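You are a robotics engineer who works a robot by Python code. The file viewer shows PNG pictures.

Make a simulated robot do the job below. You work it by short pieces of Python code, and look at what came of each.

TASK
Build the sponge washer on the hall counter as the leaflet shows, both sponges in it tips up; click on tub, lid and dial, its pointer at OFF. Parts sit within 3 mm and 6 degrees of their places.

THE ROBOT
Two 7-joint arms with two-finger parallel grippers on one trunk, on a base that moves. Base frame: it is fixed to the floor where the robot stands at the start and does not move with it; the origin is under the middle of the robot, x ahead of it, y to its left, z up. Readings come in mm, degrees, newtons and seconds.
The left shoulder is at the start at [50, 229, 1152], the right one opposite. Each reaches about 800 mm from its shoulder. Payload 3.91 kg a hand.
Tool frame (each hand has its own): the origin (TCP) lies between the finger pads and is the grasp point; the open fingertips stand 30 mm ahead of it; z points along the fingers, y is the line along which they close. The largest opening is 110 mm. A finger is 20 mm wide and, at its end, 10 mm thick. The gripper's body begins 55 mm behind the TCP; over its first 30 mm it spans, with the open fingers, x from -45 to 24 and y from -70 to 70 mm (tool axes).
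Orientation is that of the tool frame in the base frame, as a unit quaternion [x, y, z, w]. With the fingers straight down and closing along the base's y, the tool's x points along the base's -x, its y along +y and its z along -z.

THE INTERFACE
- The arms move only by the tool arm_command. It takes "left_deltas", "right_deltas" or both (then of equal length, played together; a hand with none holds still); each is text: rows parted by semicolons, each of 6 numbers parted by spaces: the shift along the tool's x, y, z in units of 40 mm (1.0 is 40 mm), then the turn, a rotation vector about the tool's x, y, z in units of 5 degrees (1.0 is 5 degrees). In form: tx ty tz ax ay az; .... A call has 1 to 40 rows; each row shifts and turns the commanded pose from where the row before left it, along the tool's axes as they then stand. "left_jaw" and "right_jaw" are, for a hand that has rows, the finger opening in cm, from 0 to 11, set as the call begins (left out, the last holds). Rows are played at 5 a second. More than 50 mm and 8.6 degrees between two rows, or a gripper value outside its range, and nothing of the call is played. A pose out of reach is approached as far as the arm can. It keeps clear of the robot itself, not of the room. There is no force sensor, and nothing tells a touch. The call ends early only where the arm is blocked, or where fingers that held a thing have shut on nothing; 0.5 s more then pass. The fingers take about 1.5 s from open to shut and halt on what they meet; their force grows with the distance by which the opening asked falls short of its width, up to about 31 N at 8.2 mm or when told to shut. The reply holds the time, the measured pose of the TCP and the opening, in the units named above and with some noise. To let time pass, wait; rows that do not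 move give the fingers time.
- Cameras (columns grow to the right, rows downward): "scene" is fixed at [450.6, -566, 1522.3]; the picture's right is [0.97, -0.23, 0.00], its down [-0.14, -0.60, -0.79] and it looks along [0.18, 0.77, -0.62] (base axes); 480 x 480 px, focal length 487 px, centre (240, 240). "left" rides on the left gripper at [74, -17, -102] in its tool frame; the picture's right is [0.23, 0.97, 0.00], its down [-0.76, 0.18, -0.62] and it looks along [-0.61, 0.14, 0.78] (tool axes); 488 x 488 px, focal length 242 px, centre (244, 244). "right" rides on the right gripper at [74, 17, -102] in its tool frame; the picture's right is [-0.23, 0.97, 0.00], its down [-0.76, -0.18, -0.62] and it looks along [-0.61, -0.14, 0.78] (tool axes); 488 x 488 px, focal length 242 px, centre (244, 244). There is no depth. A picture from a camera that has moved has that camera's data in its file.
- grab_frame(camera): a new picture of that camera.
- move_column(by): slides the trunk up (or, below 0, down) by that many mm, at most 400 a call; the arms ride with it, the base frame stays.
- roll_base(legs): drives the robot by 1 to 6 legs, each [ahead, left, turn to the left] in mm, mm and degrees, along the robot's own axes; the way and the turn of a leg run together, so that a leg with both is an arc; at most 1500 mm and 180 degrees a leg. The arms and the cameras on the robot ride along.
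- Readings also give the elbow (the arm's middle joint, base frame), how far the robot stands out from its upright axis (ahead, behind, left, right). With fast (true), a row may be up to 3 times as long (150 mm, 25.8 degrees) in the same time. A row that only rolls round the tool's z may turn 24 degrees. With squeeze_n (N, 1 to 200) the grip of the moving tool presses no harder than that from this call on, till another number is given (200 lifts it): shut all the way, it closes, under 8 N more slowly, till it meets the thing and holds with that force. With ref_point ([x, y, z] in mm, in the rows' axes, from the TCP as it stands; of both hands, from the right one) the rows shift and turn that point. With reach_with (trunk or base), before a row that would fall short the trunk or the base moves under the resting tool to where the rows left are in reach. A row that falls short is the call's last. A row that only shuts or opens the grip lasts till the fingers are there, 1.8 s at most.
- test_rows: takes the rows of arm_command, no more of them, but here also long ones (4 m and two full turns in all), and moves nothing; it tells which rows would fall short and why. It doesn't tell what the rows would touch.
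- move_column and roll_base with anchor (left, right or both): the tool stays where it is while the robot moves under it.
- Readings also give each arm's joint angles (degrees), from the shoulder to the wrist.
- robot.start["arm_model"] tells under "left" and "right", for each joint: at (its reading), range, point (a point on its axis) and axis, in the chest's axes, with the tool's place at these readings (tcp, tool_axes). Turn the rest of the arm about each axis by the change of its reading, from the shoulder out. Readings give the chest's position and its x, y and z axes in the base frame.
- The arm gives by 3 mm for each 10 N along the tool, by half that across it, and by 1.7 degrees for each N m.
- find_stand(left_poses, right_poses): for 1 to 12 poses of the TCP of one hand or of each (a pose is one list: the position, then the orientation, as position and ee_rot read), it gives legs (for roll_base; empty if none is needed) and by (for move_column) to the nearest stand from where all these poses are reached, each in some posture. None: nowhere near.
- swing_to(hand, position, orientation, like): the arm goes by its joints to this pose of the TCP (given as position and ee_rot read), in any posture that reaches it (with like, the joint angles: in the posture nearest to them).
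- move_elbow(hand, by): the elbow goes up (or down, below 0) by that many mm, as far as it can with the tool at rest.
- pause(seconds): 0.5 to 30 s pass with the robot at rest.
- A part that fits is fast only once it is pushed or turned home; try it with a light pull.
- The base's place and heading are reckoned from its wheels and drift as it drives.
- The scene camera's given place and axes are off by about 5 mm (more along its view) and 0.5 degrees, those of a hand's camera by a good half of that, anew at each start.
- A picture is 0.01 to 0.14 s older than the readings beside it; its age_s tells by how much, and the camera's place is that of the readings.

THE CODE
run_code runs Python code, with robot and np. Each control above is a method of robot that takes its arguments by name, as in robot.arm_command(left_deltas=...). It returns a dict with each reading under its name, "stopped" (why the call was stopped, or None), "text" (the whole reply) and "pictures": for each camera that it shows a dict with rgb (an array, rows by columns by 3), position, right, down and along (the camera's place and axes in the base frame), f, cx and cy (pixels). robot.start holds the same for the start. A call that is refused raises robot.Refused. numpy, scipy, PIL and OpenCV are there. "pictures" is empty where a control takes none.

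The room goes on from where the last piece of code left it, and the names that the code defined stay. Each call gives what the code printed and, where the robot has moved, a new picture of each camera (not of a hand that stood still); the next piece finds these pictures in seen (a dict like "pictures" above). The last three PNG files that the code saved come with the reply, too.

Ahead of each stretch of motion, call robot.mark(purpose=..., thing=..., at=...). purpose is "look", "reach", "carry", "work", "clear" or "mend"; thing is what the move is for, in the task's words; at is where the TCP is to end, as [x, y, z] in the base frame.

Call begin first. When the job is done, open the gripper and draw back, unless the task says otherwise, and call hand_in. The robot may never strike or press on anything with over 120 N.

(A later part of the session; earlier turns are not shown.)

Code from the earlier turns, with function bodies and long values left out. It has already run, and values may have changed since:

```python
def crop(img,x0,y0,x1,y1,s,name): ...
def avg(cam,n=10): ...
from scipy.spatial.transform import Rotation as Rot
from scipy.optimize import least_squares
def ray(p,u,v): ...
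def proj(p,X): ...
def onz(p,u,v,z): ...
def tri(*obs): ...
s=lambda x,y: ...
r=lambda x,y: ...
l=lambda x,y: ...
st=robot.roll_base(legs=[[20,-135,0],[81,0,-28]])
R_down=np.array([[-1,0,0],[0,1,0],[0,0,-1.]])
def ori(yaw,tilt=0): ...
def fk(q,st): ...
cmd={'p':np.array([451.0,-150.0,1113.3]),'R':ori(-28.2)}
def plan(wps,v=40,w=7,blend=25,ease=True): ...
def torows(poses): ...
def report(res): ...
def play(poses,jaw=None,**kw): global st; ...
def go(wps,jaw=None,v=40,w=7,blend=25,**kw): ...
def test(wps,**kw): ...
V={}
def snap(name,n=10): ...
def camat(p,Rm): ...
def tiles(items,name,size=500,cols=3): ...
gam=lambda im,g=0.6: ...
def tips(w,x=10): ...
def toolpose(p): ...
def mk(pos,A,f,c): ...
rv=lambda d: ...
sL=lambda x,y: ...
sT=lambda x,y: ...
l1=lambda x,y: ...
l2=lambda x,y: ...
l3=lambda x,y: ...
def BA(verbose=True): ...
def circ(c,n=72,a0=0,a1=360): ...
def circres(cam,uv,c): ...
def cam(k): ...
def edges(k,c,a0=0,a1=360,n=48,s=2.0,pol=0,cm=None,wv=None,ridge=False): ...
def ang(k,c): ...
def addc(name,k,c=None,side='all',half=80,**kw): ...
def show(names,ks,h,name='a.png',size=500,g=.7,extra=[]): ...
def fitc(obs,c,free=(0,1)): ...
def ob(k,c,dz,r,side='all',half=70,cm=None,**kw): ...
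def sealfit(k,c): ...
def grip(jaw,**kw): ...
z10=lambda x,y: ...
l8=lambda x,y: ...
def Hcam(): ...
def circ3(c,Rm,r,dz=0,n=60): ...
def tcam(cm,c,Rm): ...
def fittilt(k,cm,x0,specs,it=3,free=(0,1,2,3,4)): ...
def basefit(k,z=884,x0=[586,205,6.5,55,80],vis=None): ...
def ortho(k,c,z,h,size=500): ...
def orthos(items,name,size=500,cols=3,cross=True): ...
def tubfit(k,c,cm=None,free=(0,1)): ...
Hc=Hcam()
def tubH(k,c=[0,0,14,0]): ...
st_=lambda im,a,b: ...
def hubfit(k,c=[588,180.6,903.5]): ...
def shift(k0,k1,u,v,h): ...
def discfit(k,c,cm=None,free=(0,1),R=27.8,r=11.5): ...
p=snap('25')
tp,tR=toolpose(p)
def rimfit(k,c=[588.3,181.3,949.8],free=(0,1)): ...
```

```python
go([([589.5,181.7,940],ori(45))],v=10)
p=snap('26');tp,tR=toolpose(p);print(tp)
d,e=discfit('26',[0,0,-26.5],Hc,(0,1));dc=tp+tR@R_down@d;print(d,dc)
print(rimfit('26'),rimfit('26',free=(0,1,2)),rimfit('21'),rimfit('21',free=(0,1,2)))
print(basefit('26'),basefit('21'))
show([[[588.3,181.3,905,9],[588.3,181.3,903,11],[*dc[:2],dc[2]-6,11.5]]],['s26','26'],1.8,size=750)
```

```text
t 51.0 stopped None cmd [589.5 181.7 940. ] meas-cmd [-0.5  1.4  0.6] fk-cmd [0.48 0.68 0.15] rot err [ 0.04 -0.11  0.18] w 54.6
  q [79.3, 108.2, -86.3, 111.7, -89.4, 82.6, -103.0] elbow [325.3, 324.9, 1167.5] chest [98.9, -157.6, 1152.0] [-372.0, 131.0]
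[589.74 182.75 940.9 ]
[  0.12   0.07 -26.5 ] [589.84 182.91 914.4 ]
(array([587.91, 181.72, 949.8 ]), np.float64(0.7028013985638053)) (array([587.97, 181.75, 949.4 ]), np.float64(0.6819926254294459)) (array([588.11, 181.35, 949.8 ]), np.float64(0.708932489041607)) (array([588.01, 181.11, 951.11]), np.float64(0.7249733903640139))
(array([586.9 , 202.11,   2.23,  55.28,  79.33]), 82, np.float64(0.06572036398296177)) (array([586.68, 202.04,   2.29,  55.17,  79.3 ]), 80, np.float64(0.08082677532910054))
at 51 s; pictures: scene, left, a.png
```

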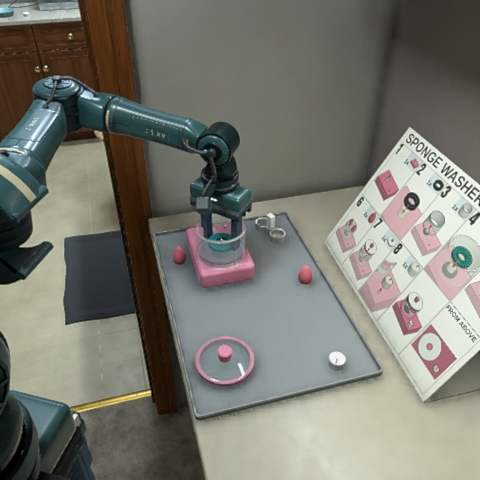

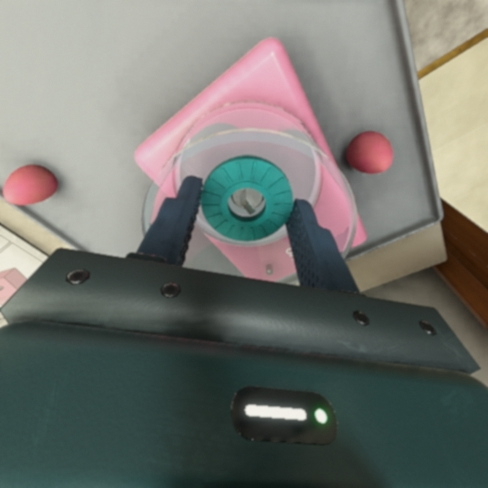

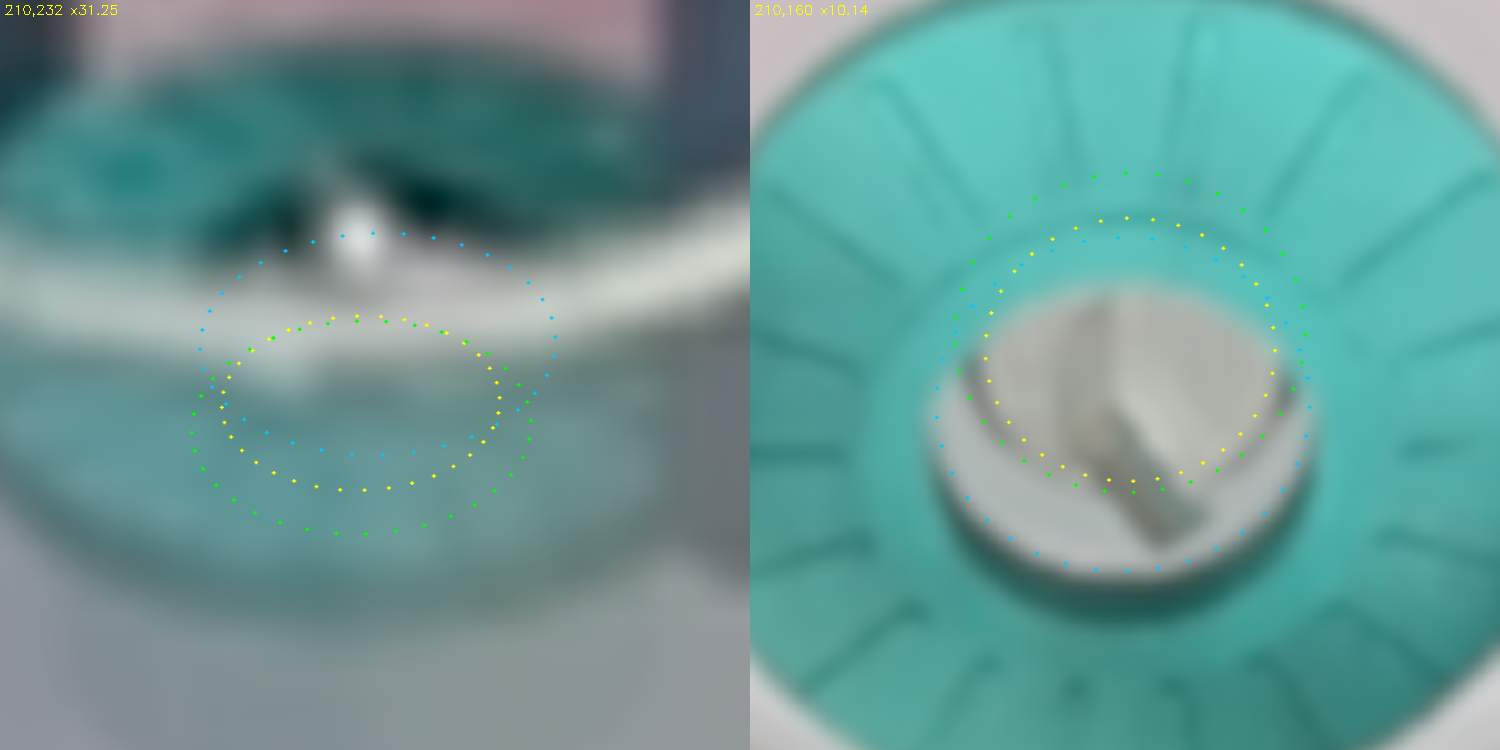

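```python
go([([588.1,180.3,937.8],ori(45))],v=8)
p=snap('27');tp,tR=toolpose(p);print(tp)
dc=tp+tR@R_down@d;print(dc)
b=basefit('27');print(rimfit('27',free=(0,1,2)),b,'hub from base',b[0][:2]+[588.3-586.68,181.49-202.04])
show([[[588.3,181.4,905,9],[588.3,181.4,903,11],[*dc[:2],dc[2]-6,11.5]]],['s27','27'],1.8,size=750)
```

```text
t 51.7 stopped None cmd [588.1 180.3 937.8] meas-cmd [-1.8 -0.6  0.6] fk-cmd [-1.44  0.33  0.73] rot err [ 0.04 -0.11  0.18] w 54.6
  q [79.1, 108.5, -86.5, 112.5, -89.5, 82.3, -102.5] elbow [323.0, 324.7, 1169.5] chest [98.9, -157.6, 1152.0] [-372.0, 131.0]
[586.41 179.97 939.02]
[586.49 180.12 912.52]
(array([588.68, 181.21, 946.19]), np.float64(0.74388961077683)) (array([586.35, 201.16,   2.38,  55.22,  79.37]), 77, np.float64(0.09804901580204728)) hub from base [587.97 180.61]
at 52 s; pictures: scene, left, a.png
```

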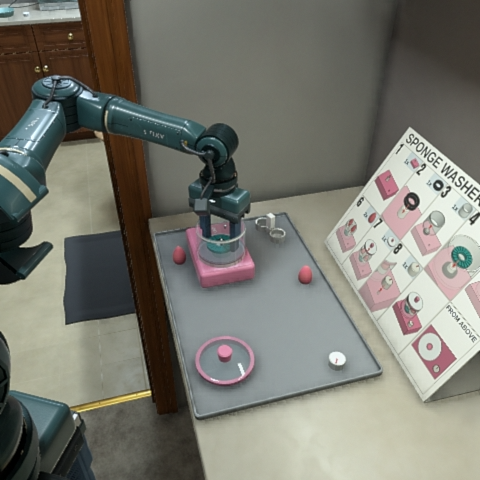

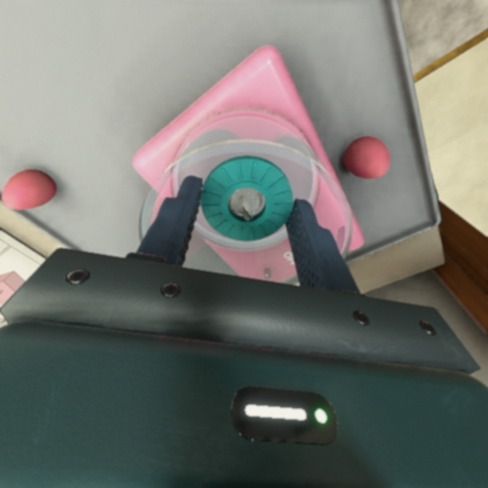

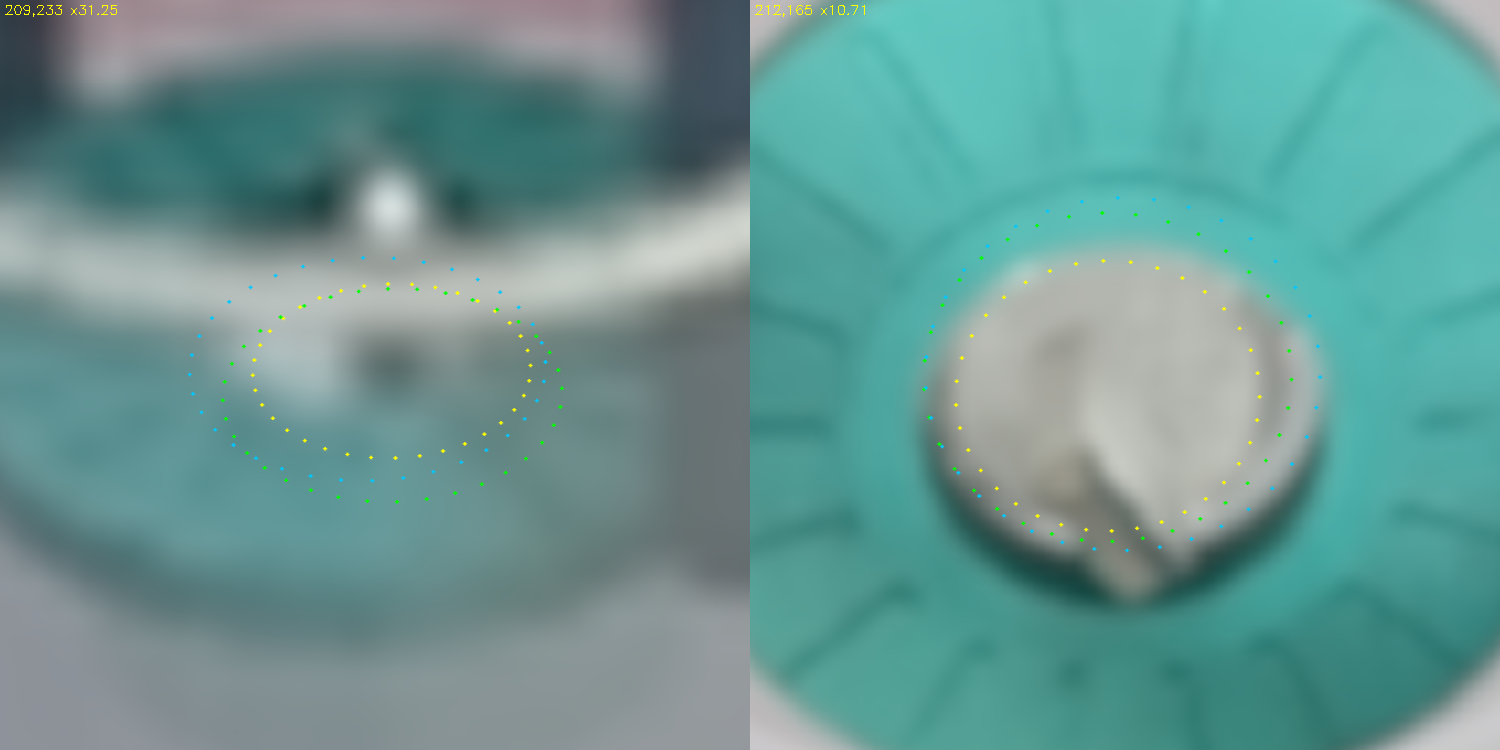

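```python
go([([588.9,180.5,936.5],ori(45)),([588.9,180.5,929],ori(45))],v=3,blend=1)
p=snap('28');tp,tR=toolpose(p);print(tp)
dc=tp+tR@R_down@d;print(dc)
b=basefit('28');print(b,'hub from base',b[0][:2]+[588.3-586.68,181.49-202.04])
print(discfit('28',[0,0,-26.5],Hc,(0,1,2)),discfit('27',[0,0,-26.5],Hc,(0,1,2)),shift('27','28',246,166,9),shift('27','28',246,232,8))
show([[[588.3,181.4,905,9],[588.3,181.4,903,11],[*dc,28]]],['s28','28'],1.3,size=750)
```

```text
t 52.9 stopped None cmd [588.9 180.5 929. ] meas-cmd [-2.1 -0.1  2.1] fk-cmd [-1.28 -0.61  2.42] rot err [ 0.09 -0.21  0.28] w 54.5
  q [78.5, 108.0, -87.3, 112.1, -90.0, 80.8, -102.4] elbow [326.0, 321.5, 1168.6] chest [97.5, -157.8, 1151.6] [-372.0, 131.0]
[588.02 180.59 931.96]
[588.16 180.76 905.46]
(array([586.88, 202.32,   2.36,  55.22,  79.53]), 70, np.float64(0.10773520814726112)) hub from base [588.5  181.77]
(array([  1.25,   0.42, -29.  ]), np.float64(0.6338971677993037)) (array([  0.67,   0.11, -27.96]), np.float64(0.5737020679811408)) [0.32 1.26] [-0.39  0.98]
at 53 s; pictures: scene, left, a.png
```

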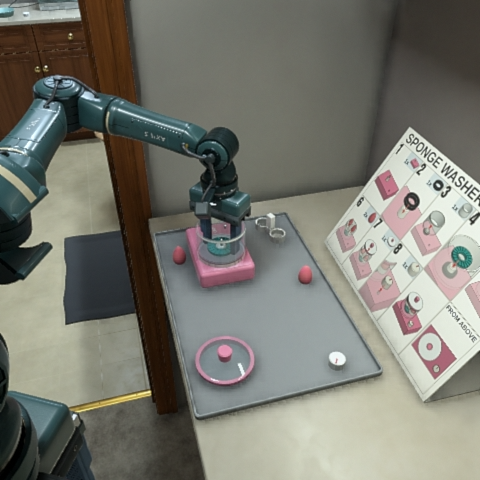

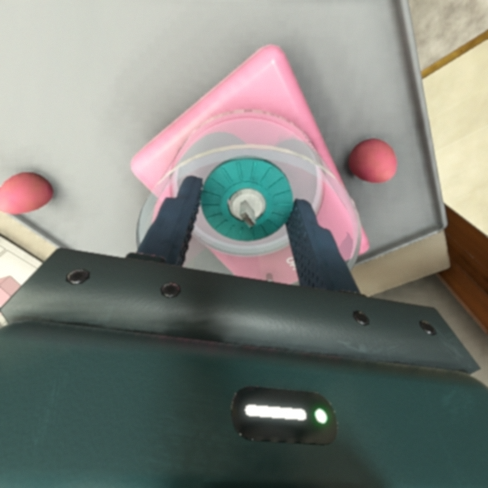

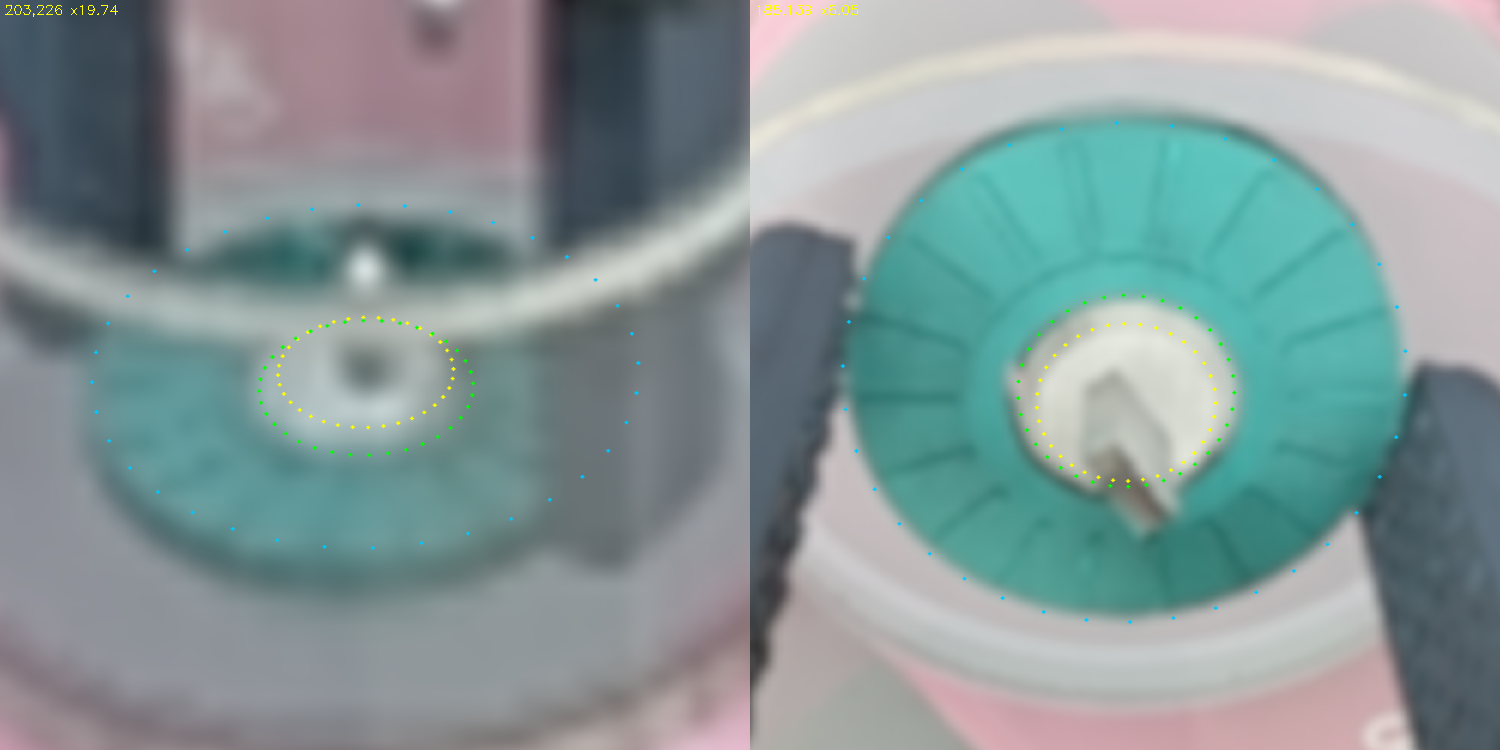

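```python
robot.mark(purpose='clear',thing='green scrub disc',at=[588,181,1000])
go([([589.3,181.1,930.5],ori(45))],v=5,jaw=59)
p=snap('29');tp,tR=toolpose(p);print(tp)
b=basefit('29');print(b,'hub from base',b[0][:2]+[588.3-586.68,181.49-202.04])
for n,(u,v,h) in dict(near=(246,168,8),far=(246,234,7),left=(214,202,7),right=(280,202,7),hub=(246,205,9),base=(270,52,12)).items():print(n,shift('28','29',u,v,h))
show([[[588.3,181.4,905,9],[588.3,181.4,903,11],[588.3,181.4,904,28],[588.3,181.4,898,28]]],['s29','29'],1.3,size=750)
```

```text
t 53.5 stopped None cmd [589.3 181.1 930.5] meas-cmd [-2.4 -1.2 -1.2] fk-cmd [-1.98 -1.45 -0.52] rot err [ 0.09 -0.21  0.18] w 58.7
  q [78.4, 108.0, -87.4, 112.2, -90.0, 80.7, -102.3] elbow [326.0, 321.5, 1168.6] chest [98.0, -157.6, 1151.4] [-372.0, 131.0]
[587.64 180.01 930.02]
(array([586.35, 201.39,   2.28,  54.9 ,  79.04]), 70, np.float64(0.12779413991088262)) hub from base [587.97 180.84]
near [-0.02  1.03]
far [0.09 1.32]
left [-0.63  1.59]
right [2.24 3.32]
hub [-0.21  1.35]
base [-0.14  0.4 ]
at 54 s; pictures: scene, left, a.png
```

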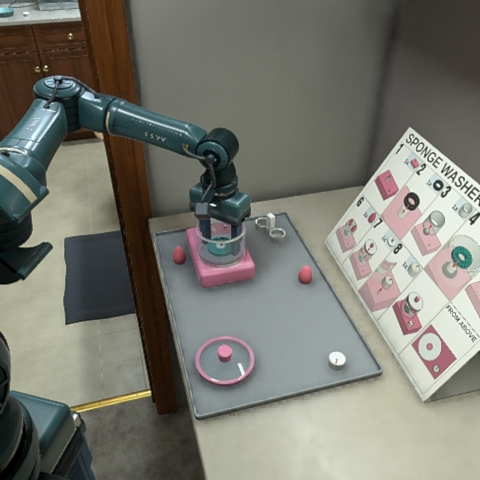

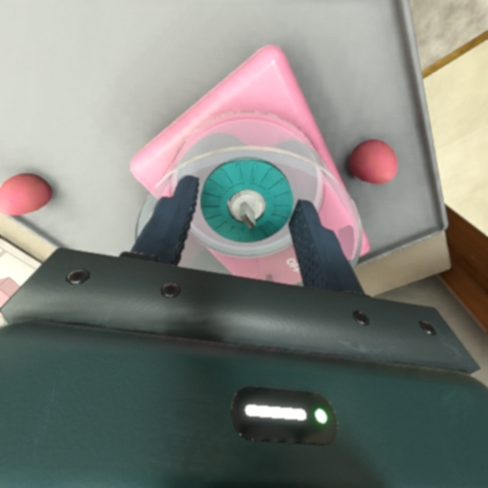

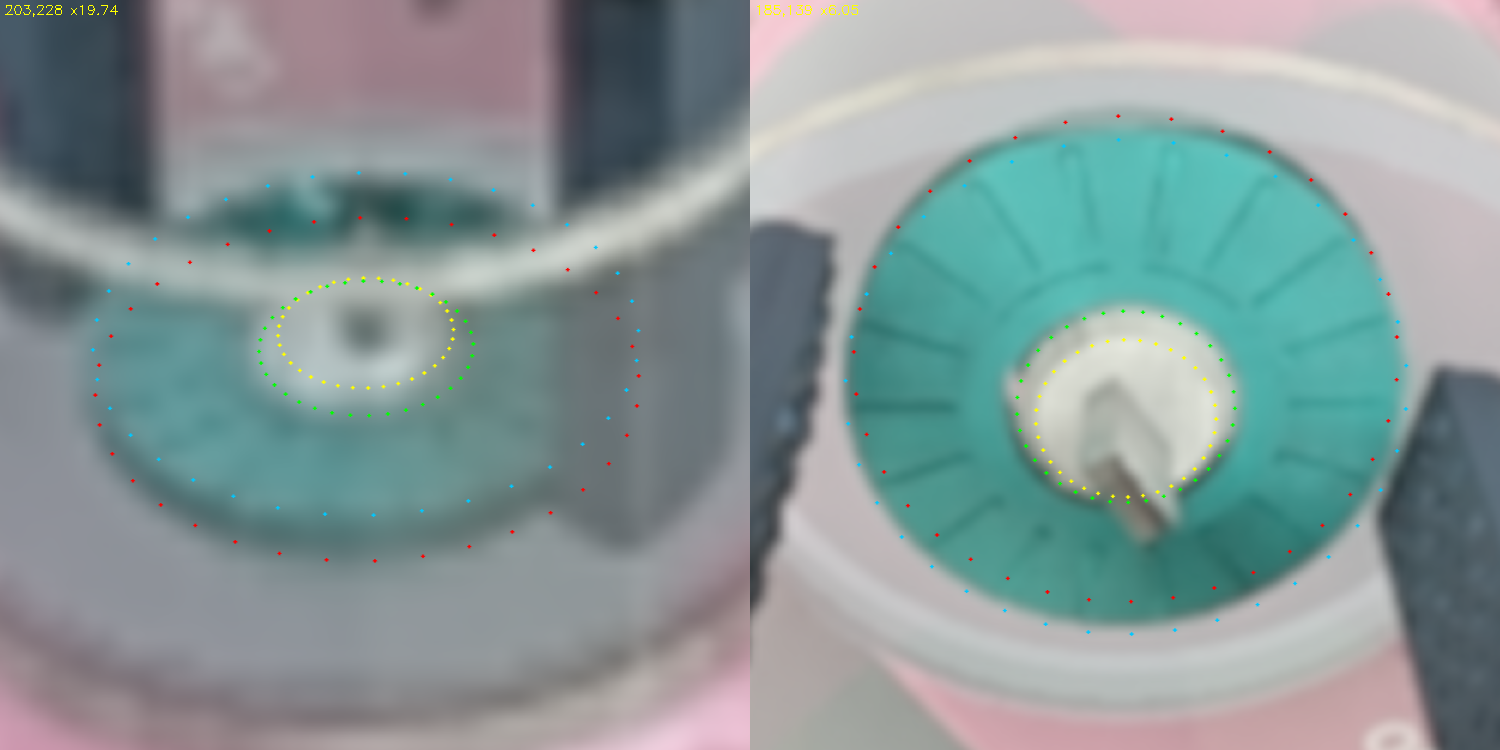

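```python
S=cam('S');c22=lambda x,y:(cam('22'),150+x/4,100+y/4)
cupA=tri((S,*z10(1077,279)),c22(589,568));post=tri((S,*z10(1006,104)),c22(702,720));print(cupA,post)
zc=cupA[0][2];cupB=onz(S,*z10(933,172),zc);print(cupB,(cupB+cupA[0])/2,np.linalg.norm(cupB-cupA[0]),np.degrees(np.arctan2(*(cupB-cupA[0])[[1,0]])))
hc=(cupB+cupA[0])/2
orthos([(k,hc,zc,50) for k in ['S','22','16']]+[(k,hc,post[0][2],25) for k in ['S','22']]+[('25',hc,zc,50)],'a.png')
orthos([(k,[588.2,181],905,12.5) for k in ['12','17','29']]+[(k,[588.2,181],919,12.5) for k in ['13','17','29']],'b.png')
```

```text
(array([729.08, 248.18, 861.03]), array([0.06, 0.06])) (array([720.11, 277.13, 889.77]), array([0.61, 0.61]))
[708.51 294.57 861.03] [718.8  271.37 861.03] 50.746448370622254 113.91035782770861
at 54 s; pictures: a.png, b.png
```

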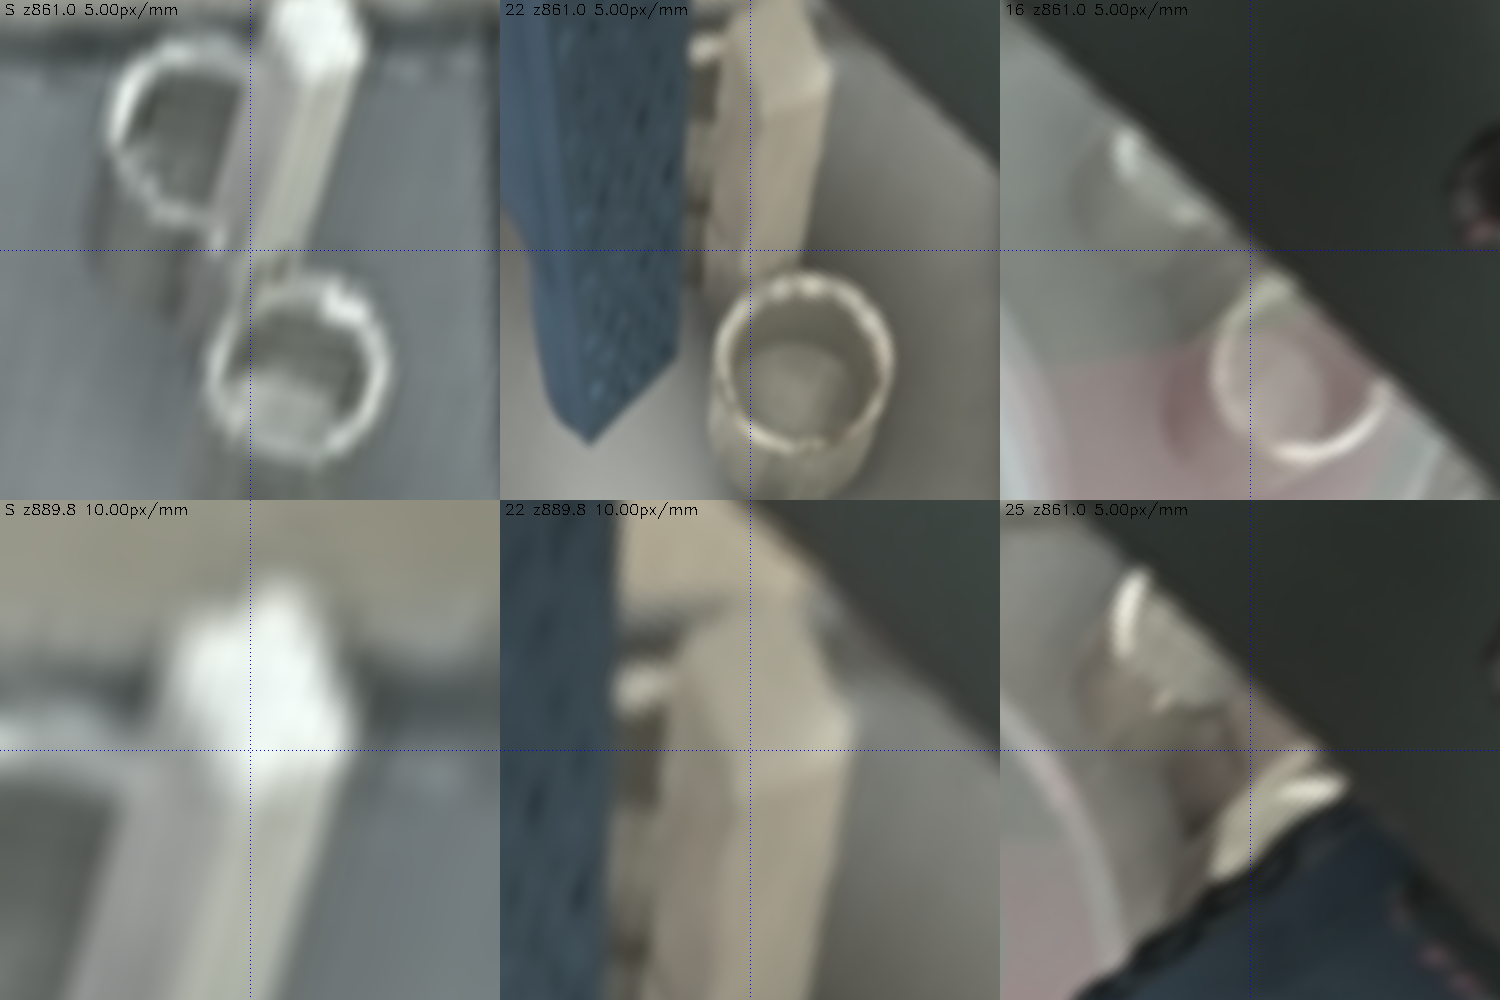

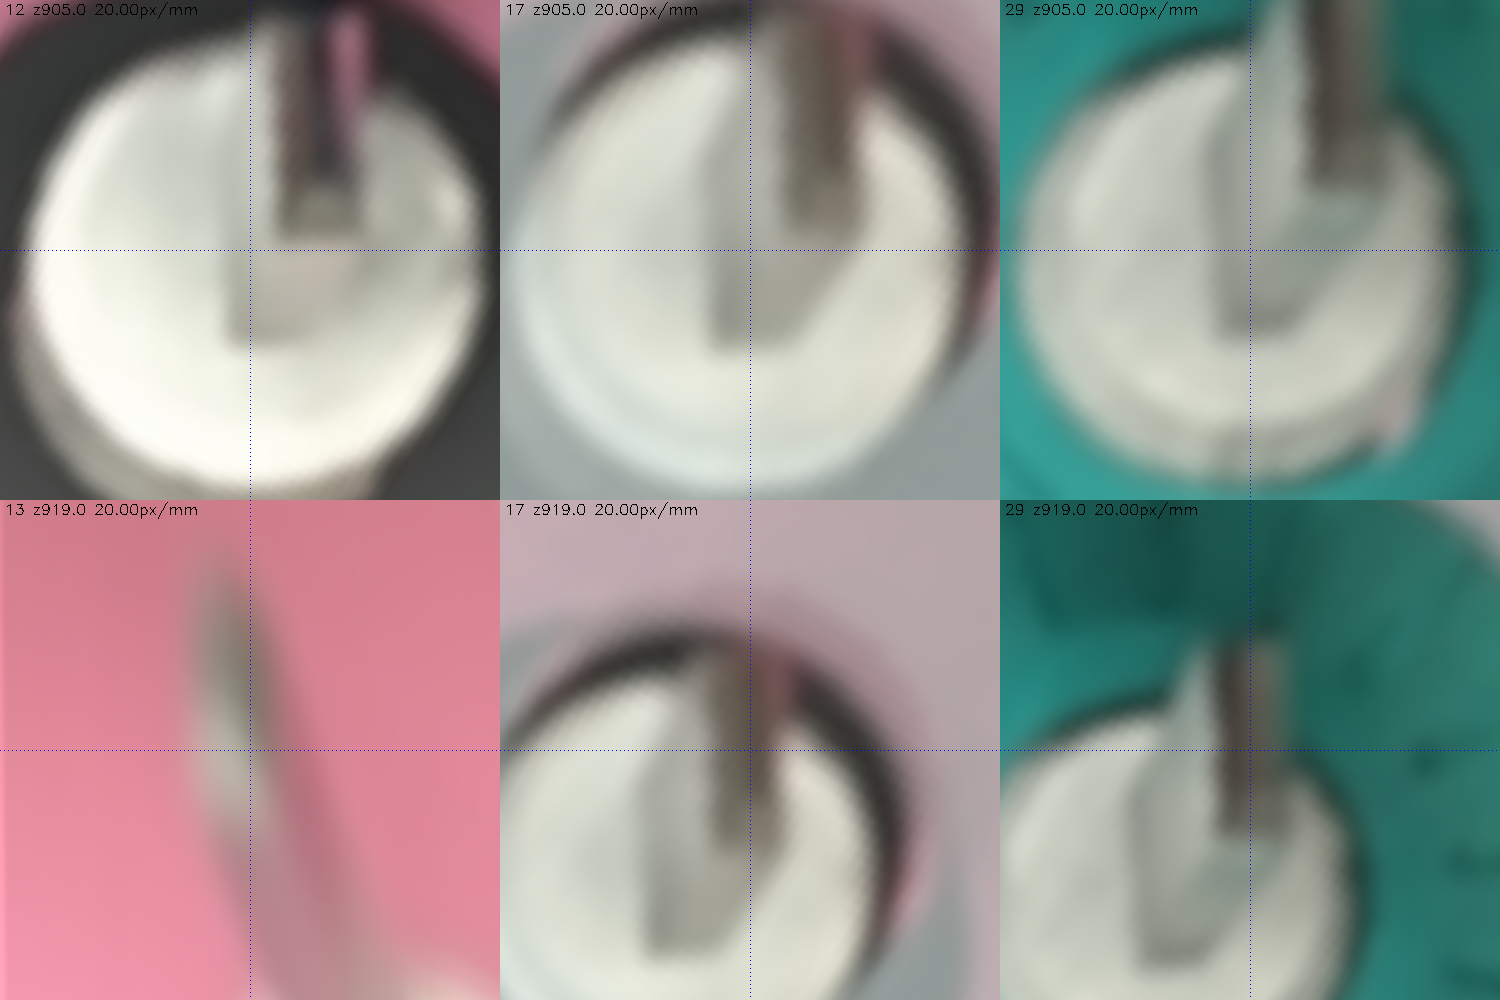

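```python
def planv(wps,w=7.5,blend=25,acc=12):
    """wps: (pos,R,speed of the leg in mm/row); speed changes limited"""
    dense=plan([(a,b) for a,b,c in wps],v=.5,w=.5*w/36,blend=blend,ease=False)
    Ps=[cmd['p']]+[np.array(a,float) for a,b,c in wps];Rs=[cmd['R']]+[b for a,b,c in wps]
    seg=[max(np.linalg.norm(Ps[i+1]-Ps[i]),np.degrees(Rot.from_matrix(Rs[i].T@Rs[i+1]).magnitude())*36/w) for i in range(len(wps))];T=np.cumsum(seg)
    n=len(dense);ds=T[-1]/n;sp=np.array([wps[min(np.searchsorted(T,(i+.5)*ds),len(wps)-1)][2] for i in range(n)],float)
    sp[0]=min(sp[0],5);sp[-1]=min(sp[-1],3)
    for i in range(1,n):sp[i]=min(sp[i],np.sqrt(sp[i-1]**2+2*acc*ds))
    for i in range(n-2,-1,-1):sp[i]=min(sp[i],np.sqrt(sp[i+1]**2+2*acc*ds))
    t=np.cumsum(ds/sp);m=int(np.ceil(t[-1]))
    return [dense[min(np.searchsorted(t,t[-1]*(j+1)/m-1e-9),n-1)] for j in range(m)]
robot.mark(purpose='reach',thing='sponge holder',at=[718.7,272,897])
ps=planv([([589.6,181.6,990],ori(45),14),([592,183,1012],ori(46),30),([716,270,1000],ori(108),36),([719.8,272.5,945],ori(113),30)],blend=25);print(len(ps))
play(ps)
p=snap('30');tp,tR=toolpose(p);print(tp)
orthos([('30',hc,861.5,50),('30',hc,895,25)],'a.png',750,2)
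```

```text
17
t 57.3 stopped None cmd [719.8 272.5 945. ] meas-cmd [-2.8  0.5 -1.1] fk-cmd [-2.15  0.23 -0.39] rot err [-0.13  0.22  0.26] w 58.7
  q [72.9, 89.0, -75.8, 66.3, -89.0, 87.4, -61.4] elbow [419.5, 283.9, 1146.9] chest [97.6, -158.1, 1151.4] [-372.0, 131.0]
[718.36 273.17 944.89]
at 57 s; pictures: scene, left, a.png
```

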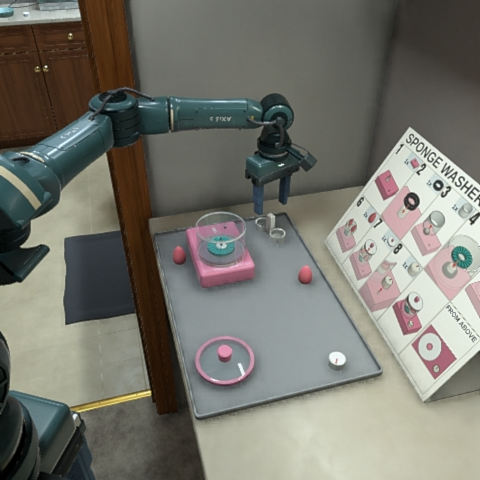

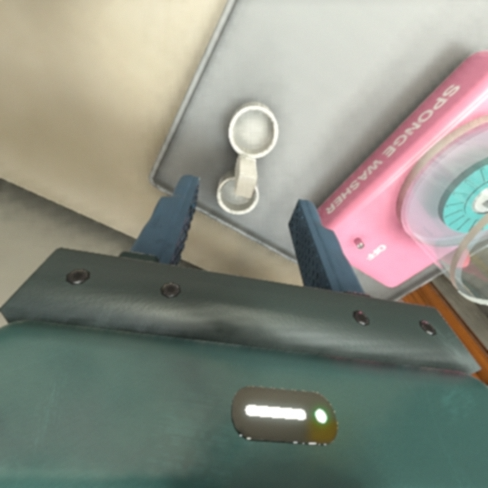

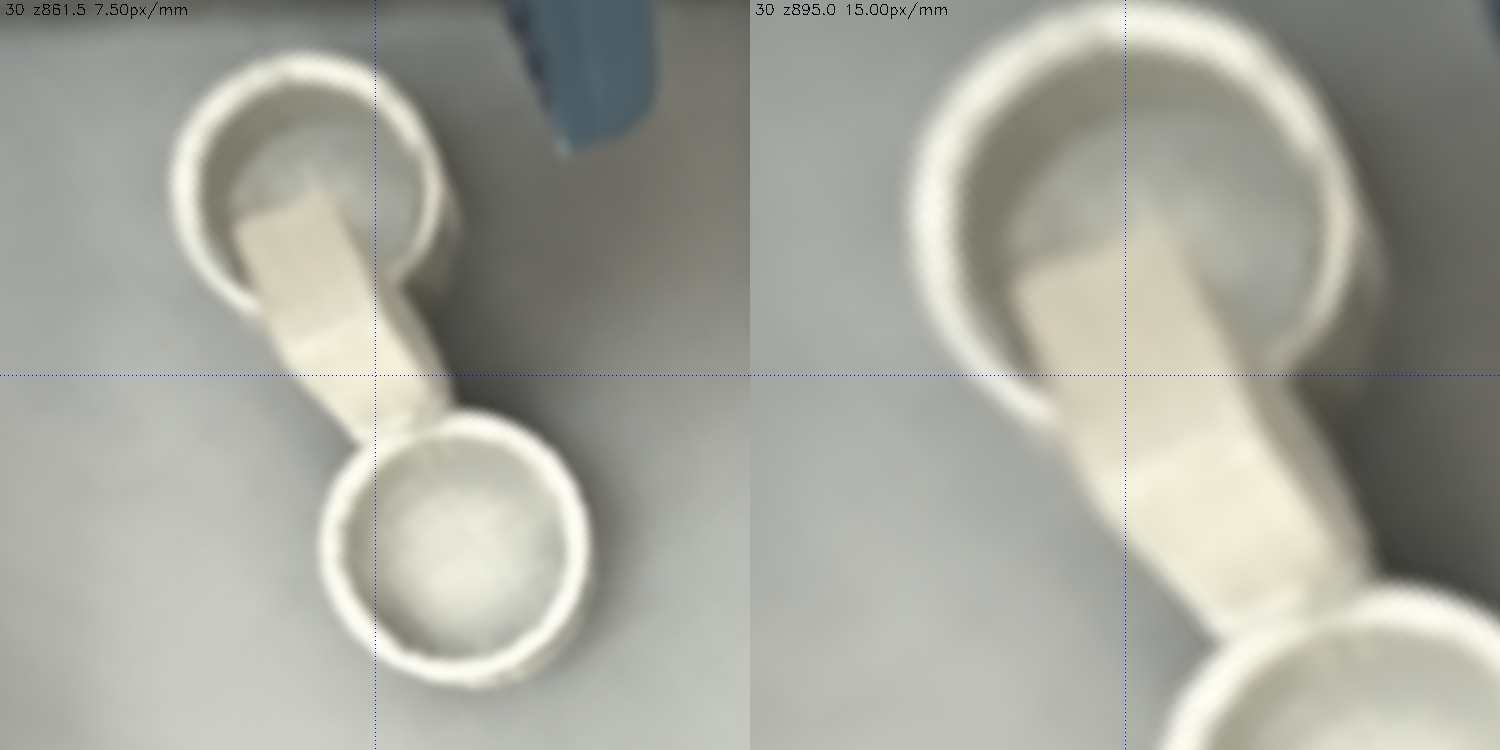

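```python
def holderfit(k,x0,cm=None,free=(0,1,3,4,5),sideB=(40,320)):
    """x = cx,cy,z,yaw,half spacing,r"""
    cm=cm or cam(k);x=np.array(x0,float);free=list(free)
    cs=lambda x:[[x[0]+s*x[4]*np.cos(np.radians(x[3])),x[1]+s*x[4]*np.sin(np.radians(x[3])),x[2],x[5]] for s in(-1,1)]
    for i in range(3):
        A,B=cs(x);O=[ob(k,A,0,x[5],(-150,150),pol=1,ridge=True,cm=cm,s=2.5)[1],ob(k,B,0,x[5],sideB,pol=1,ridge=True,cm=cm,s=2.5)[1]]
        def f(y):
            z=x.copy();z[free]=y;return np.concatenate([circres(cm,uv,c) for uv,c in zip(O,cs(z))])
        so=least_squares(f,x[free],loss='cauchy',f_scale=.3);x[free]=so.x
    return x,np.median(np.abs(so.fun)),O
hx,e,O=holderfit('30',[719.6,272.5,861.5,112.3,26,16.3]);print(hx,e,holderfit('30',hx,free=(0,1,2,3,5))[:2],holderfit('s30',hx,free=(0,1,3))[:2])
off=cmd['p']-tp;print(off)
yaw=hx[3]-.2
go([([hx[0]+1.5,hx[1]-.2,928],ori(yaw)),([hx[0]+1.5,hx[1]-.2,896],ori(yaw))],v=14,blend=6,jaw=26)
p=snap('31');tp,tR=toolpose(p);print(tp)
x,e,O=holderfit('31',[0,0,-35,0,hx[4],hx[5]],Hc,(0,1,2,3));print(x,e)
tiles([(p['rgb'],246,190,80,O)],'a.png',900)
```

```text
[719.46 272.   861.5  112.55  25.56  16.57] 0.10660093940181192 (array([719.45, 272.01, 861.48, 112.55,  25.56,  16.57]), np.float64(0.1028695327757809)) (array([718.52, 270.51, 861.5 , 112.49,  25.56,  16.57]), np.float64(0.20429481848910003))
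[ 1.44 -0.67  0.11]
t 59.1 stopped None cmd [720.96 271.8  896.  ] meas-cmd [-1.46 -0.8  -0.6 ] fk-cmd [-1.08 -0.35 -0.45] rot err [-0.06 -0.1  -0.02] w 25.8
  q [67.3, 87.3, -79.1, 64.5, -85.7, 78.9, -62.8] elbow [426.5, 278.8, 1142.3] chest [97.5, -158.0, 1151.4] [-372.0, 131.0]
[720.02 271.15 895.99]
[  0.92   0.95 -33.89   0.45  25.56  16.57] 0.18247963110559928
at 59 s; pictures: scene, left, a.png
```

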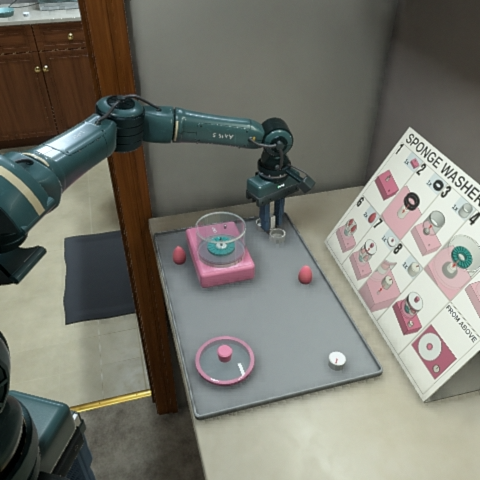

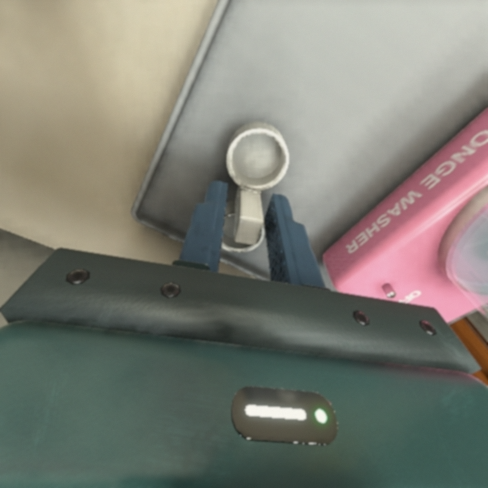

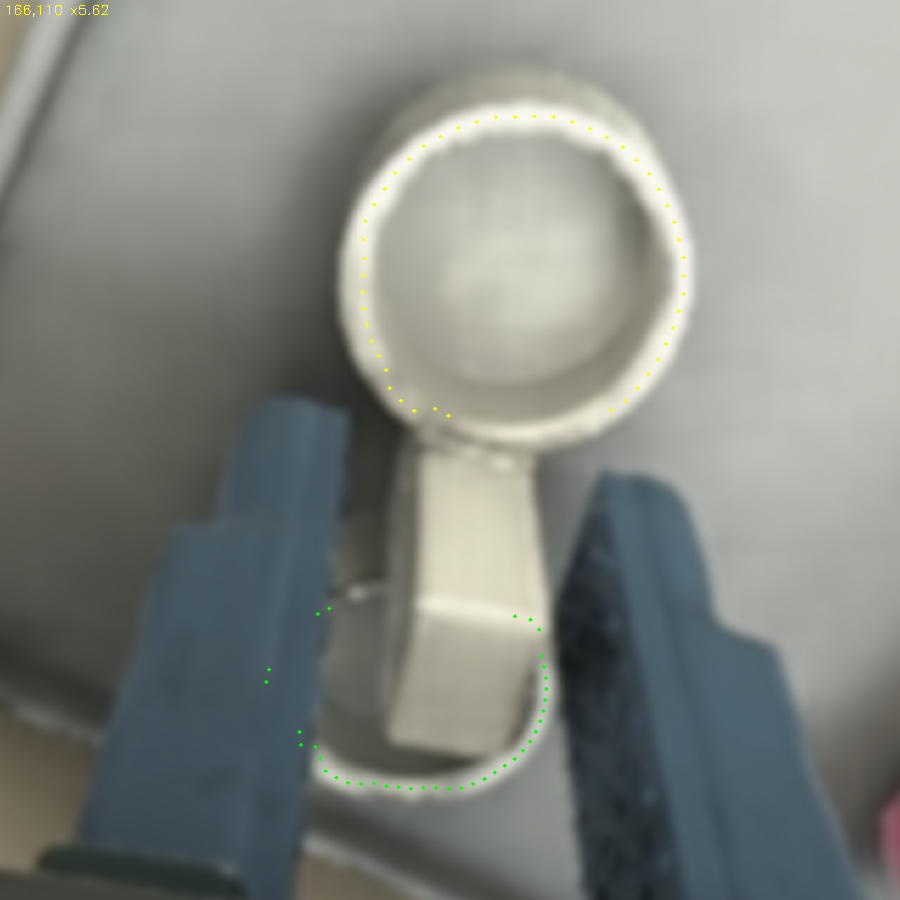

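```python
grip(0,squeeze_n=20)
p=snap('32');print(holderfit('32',x,Hc,(0,1,2,3),sideB=(140,220))[:2],toolpose(p)[0])
if 6<st['left_gripper_width']<14:
    robot.mark(purpose='carry',thing='sponge holder',at=[588,180,955])
    play(planv([([719,270,935],ori(yaw),30),([700,255,1032],ori(108),36),([592,181.5,1034],ori(93),36),([589.3,180.3,1008],ori(92.2),25)],blend=35))
    p=snap('33');tp,tR=toolpose(p);print(tp)
    x,e,O=holderfit('33',x,Hc,(0,1,2,3),sideB=(140,220));print(x,e)
    print(rimfit('33'),basefit('33',x0=[586.5,201.5,2.3,55,80]))
    tiles([(p['rgb'],246,175,90,O),(V['s33']['rgb'],221,225,45)],'a.png',750)
```

```text
t 59.8 stopped None cmd [720.96 271.8  896.  ] meas-cmd [-0.16  0.9  -0.1 ] fk-cmd [-0.98 -0.19 -0.44] rot err [-0.06 -0.1  -0.02] w 12.7
  q [67.3, 87.3, -79.1, 64.4, -85.6, 78.9, -62.9] elbow [426.5, 278.8, 1142.3] chest [97.6, -158.1, 1151.4] [-372.0, 131.0]
(array([  0.52,   0.36, -33.88,   0.76,  25.56,  16.57]), np.float64(0.11379399685118623)) [720.99 272.24 896.14]
t 62.5 stopped None cmd [ 589.3  180.3 1008. ] meas-cmd [-1.  -0.7  0.1] fk-cmd [0.08 0.19 0.63] rot err [0.   0.   0.23] w 12.6
  q [84.5, 107.8, -77.3, 111.3, -85.8, 96.3, -55.5] elbow [326.4, 322.9, 1165.4] chest [98.3, -157.7, 1152.4] [-372.0, 131.0]
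[ 589.3   180.7  1008.63]
[  0.3    0.02 -33.06   0.43  25.56  16.57] 0.22225172322916148
(array([587.63, 180.78, 949.8 ]), np.float64(1.0208599544572312)) (array([587.55, 201.46,   2.07,  55.46,  80.45]), 75, np.float64(0.19022078939728715))
at 62 s; pictures: scene, left, a.png
```

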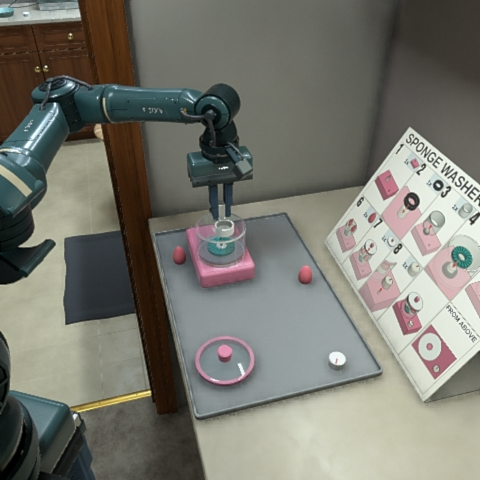

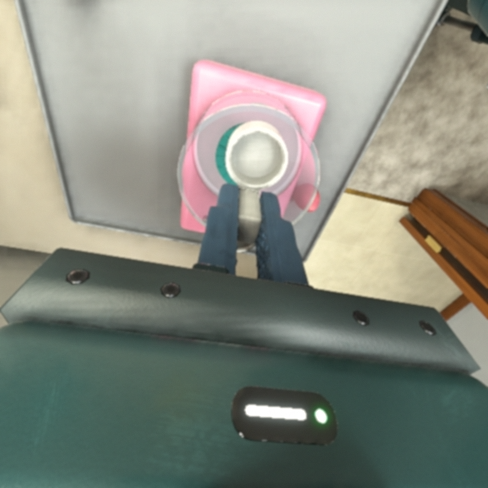

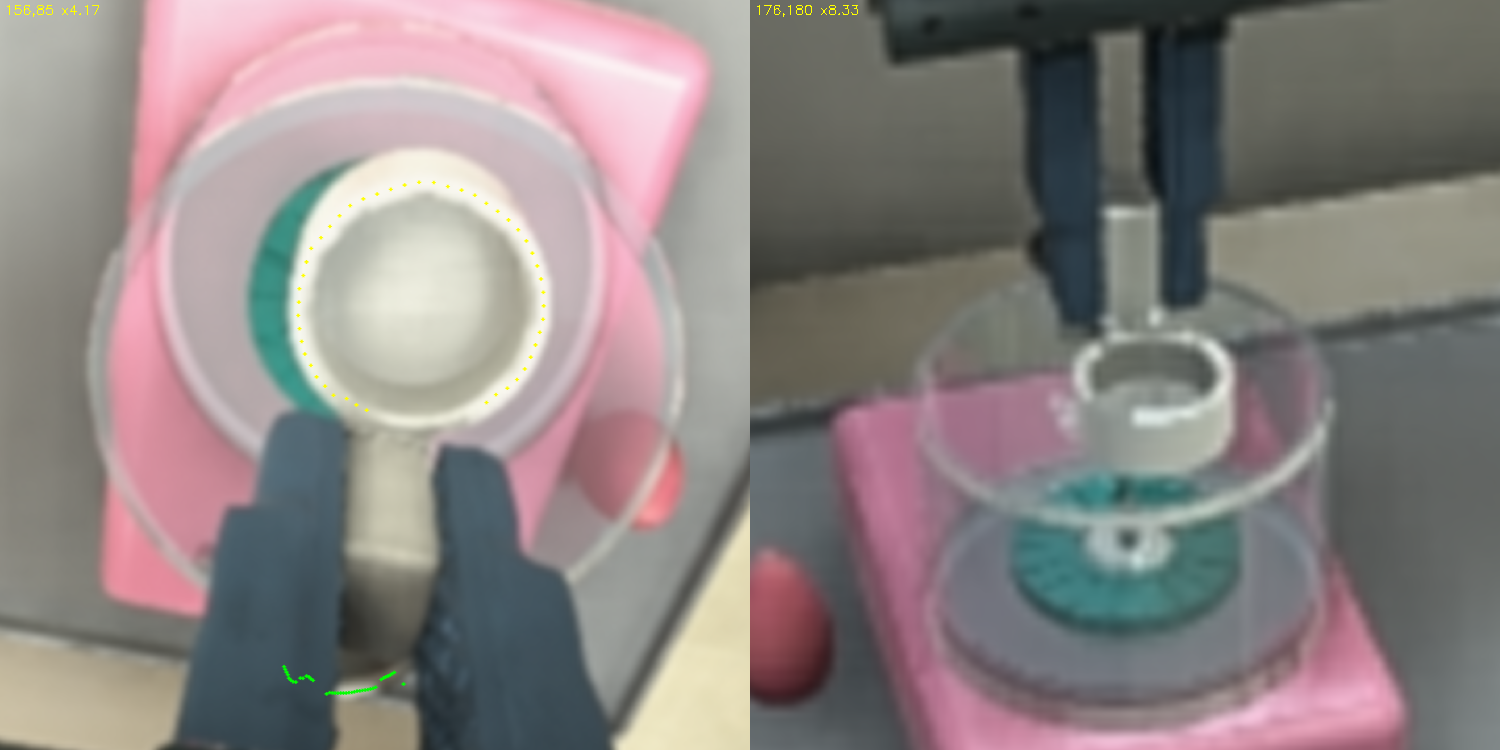

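```python
go([([588.5,179.9,973],ori(91.8))],v=9)
p=snap('34');tp,tR=toolpose(p);print(tp)
hin=np.array([.5,.1,-50]);print('slot',tp+tR@R_down@hin)
print(rimfit('34'),rimfit('34',free=(0,1,2)),basefit('34',x0=[586.5,201.5,2.3,55,80]))
orthos([(k,[588.2,181],z,62.5) for z in (950.3,897) for k in ['21','33','34']],'a.png')
```

```text
t 64.2 stopped None cmd [588.5 179.9 973. ] meas-cmd [-2.5  0.6  0.2] fk-cmd [-2.43 -0.26 -0.01] rot err [0.   0.   0.14] w 12.6
  q [81.7, 108.7, -82.0, 112.6, -87.5, 89.2, -55.8] elbow [324.2, 321.6, 1168.1] chest [98.2, -157.7, 1152.4] [-372.0, 131.0]
[586.46 179.85 973.74]
slot [586.35 180.37 923.74]
(array([587.43, 181.08, 949.8 ]), np.float64(0.77239371897256)) (array([587.33, 181.32, 948.18]), np.float64(0.5908872622792737)) (array([587.04, 201.07,   2.29,  55.44,  80.3 ]), 67, np.float64(0.12959064220278904))
at 64 s; pictures: scene, left, a.png
```

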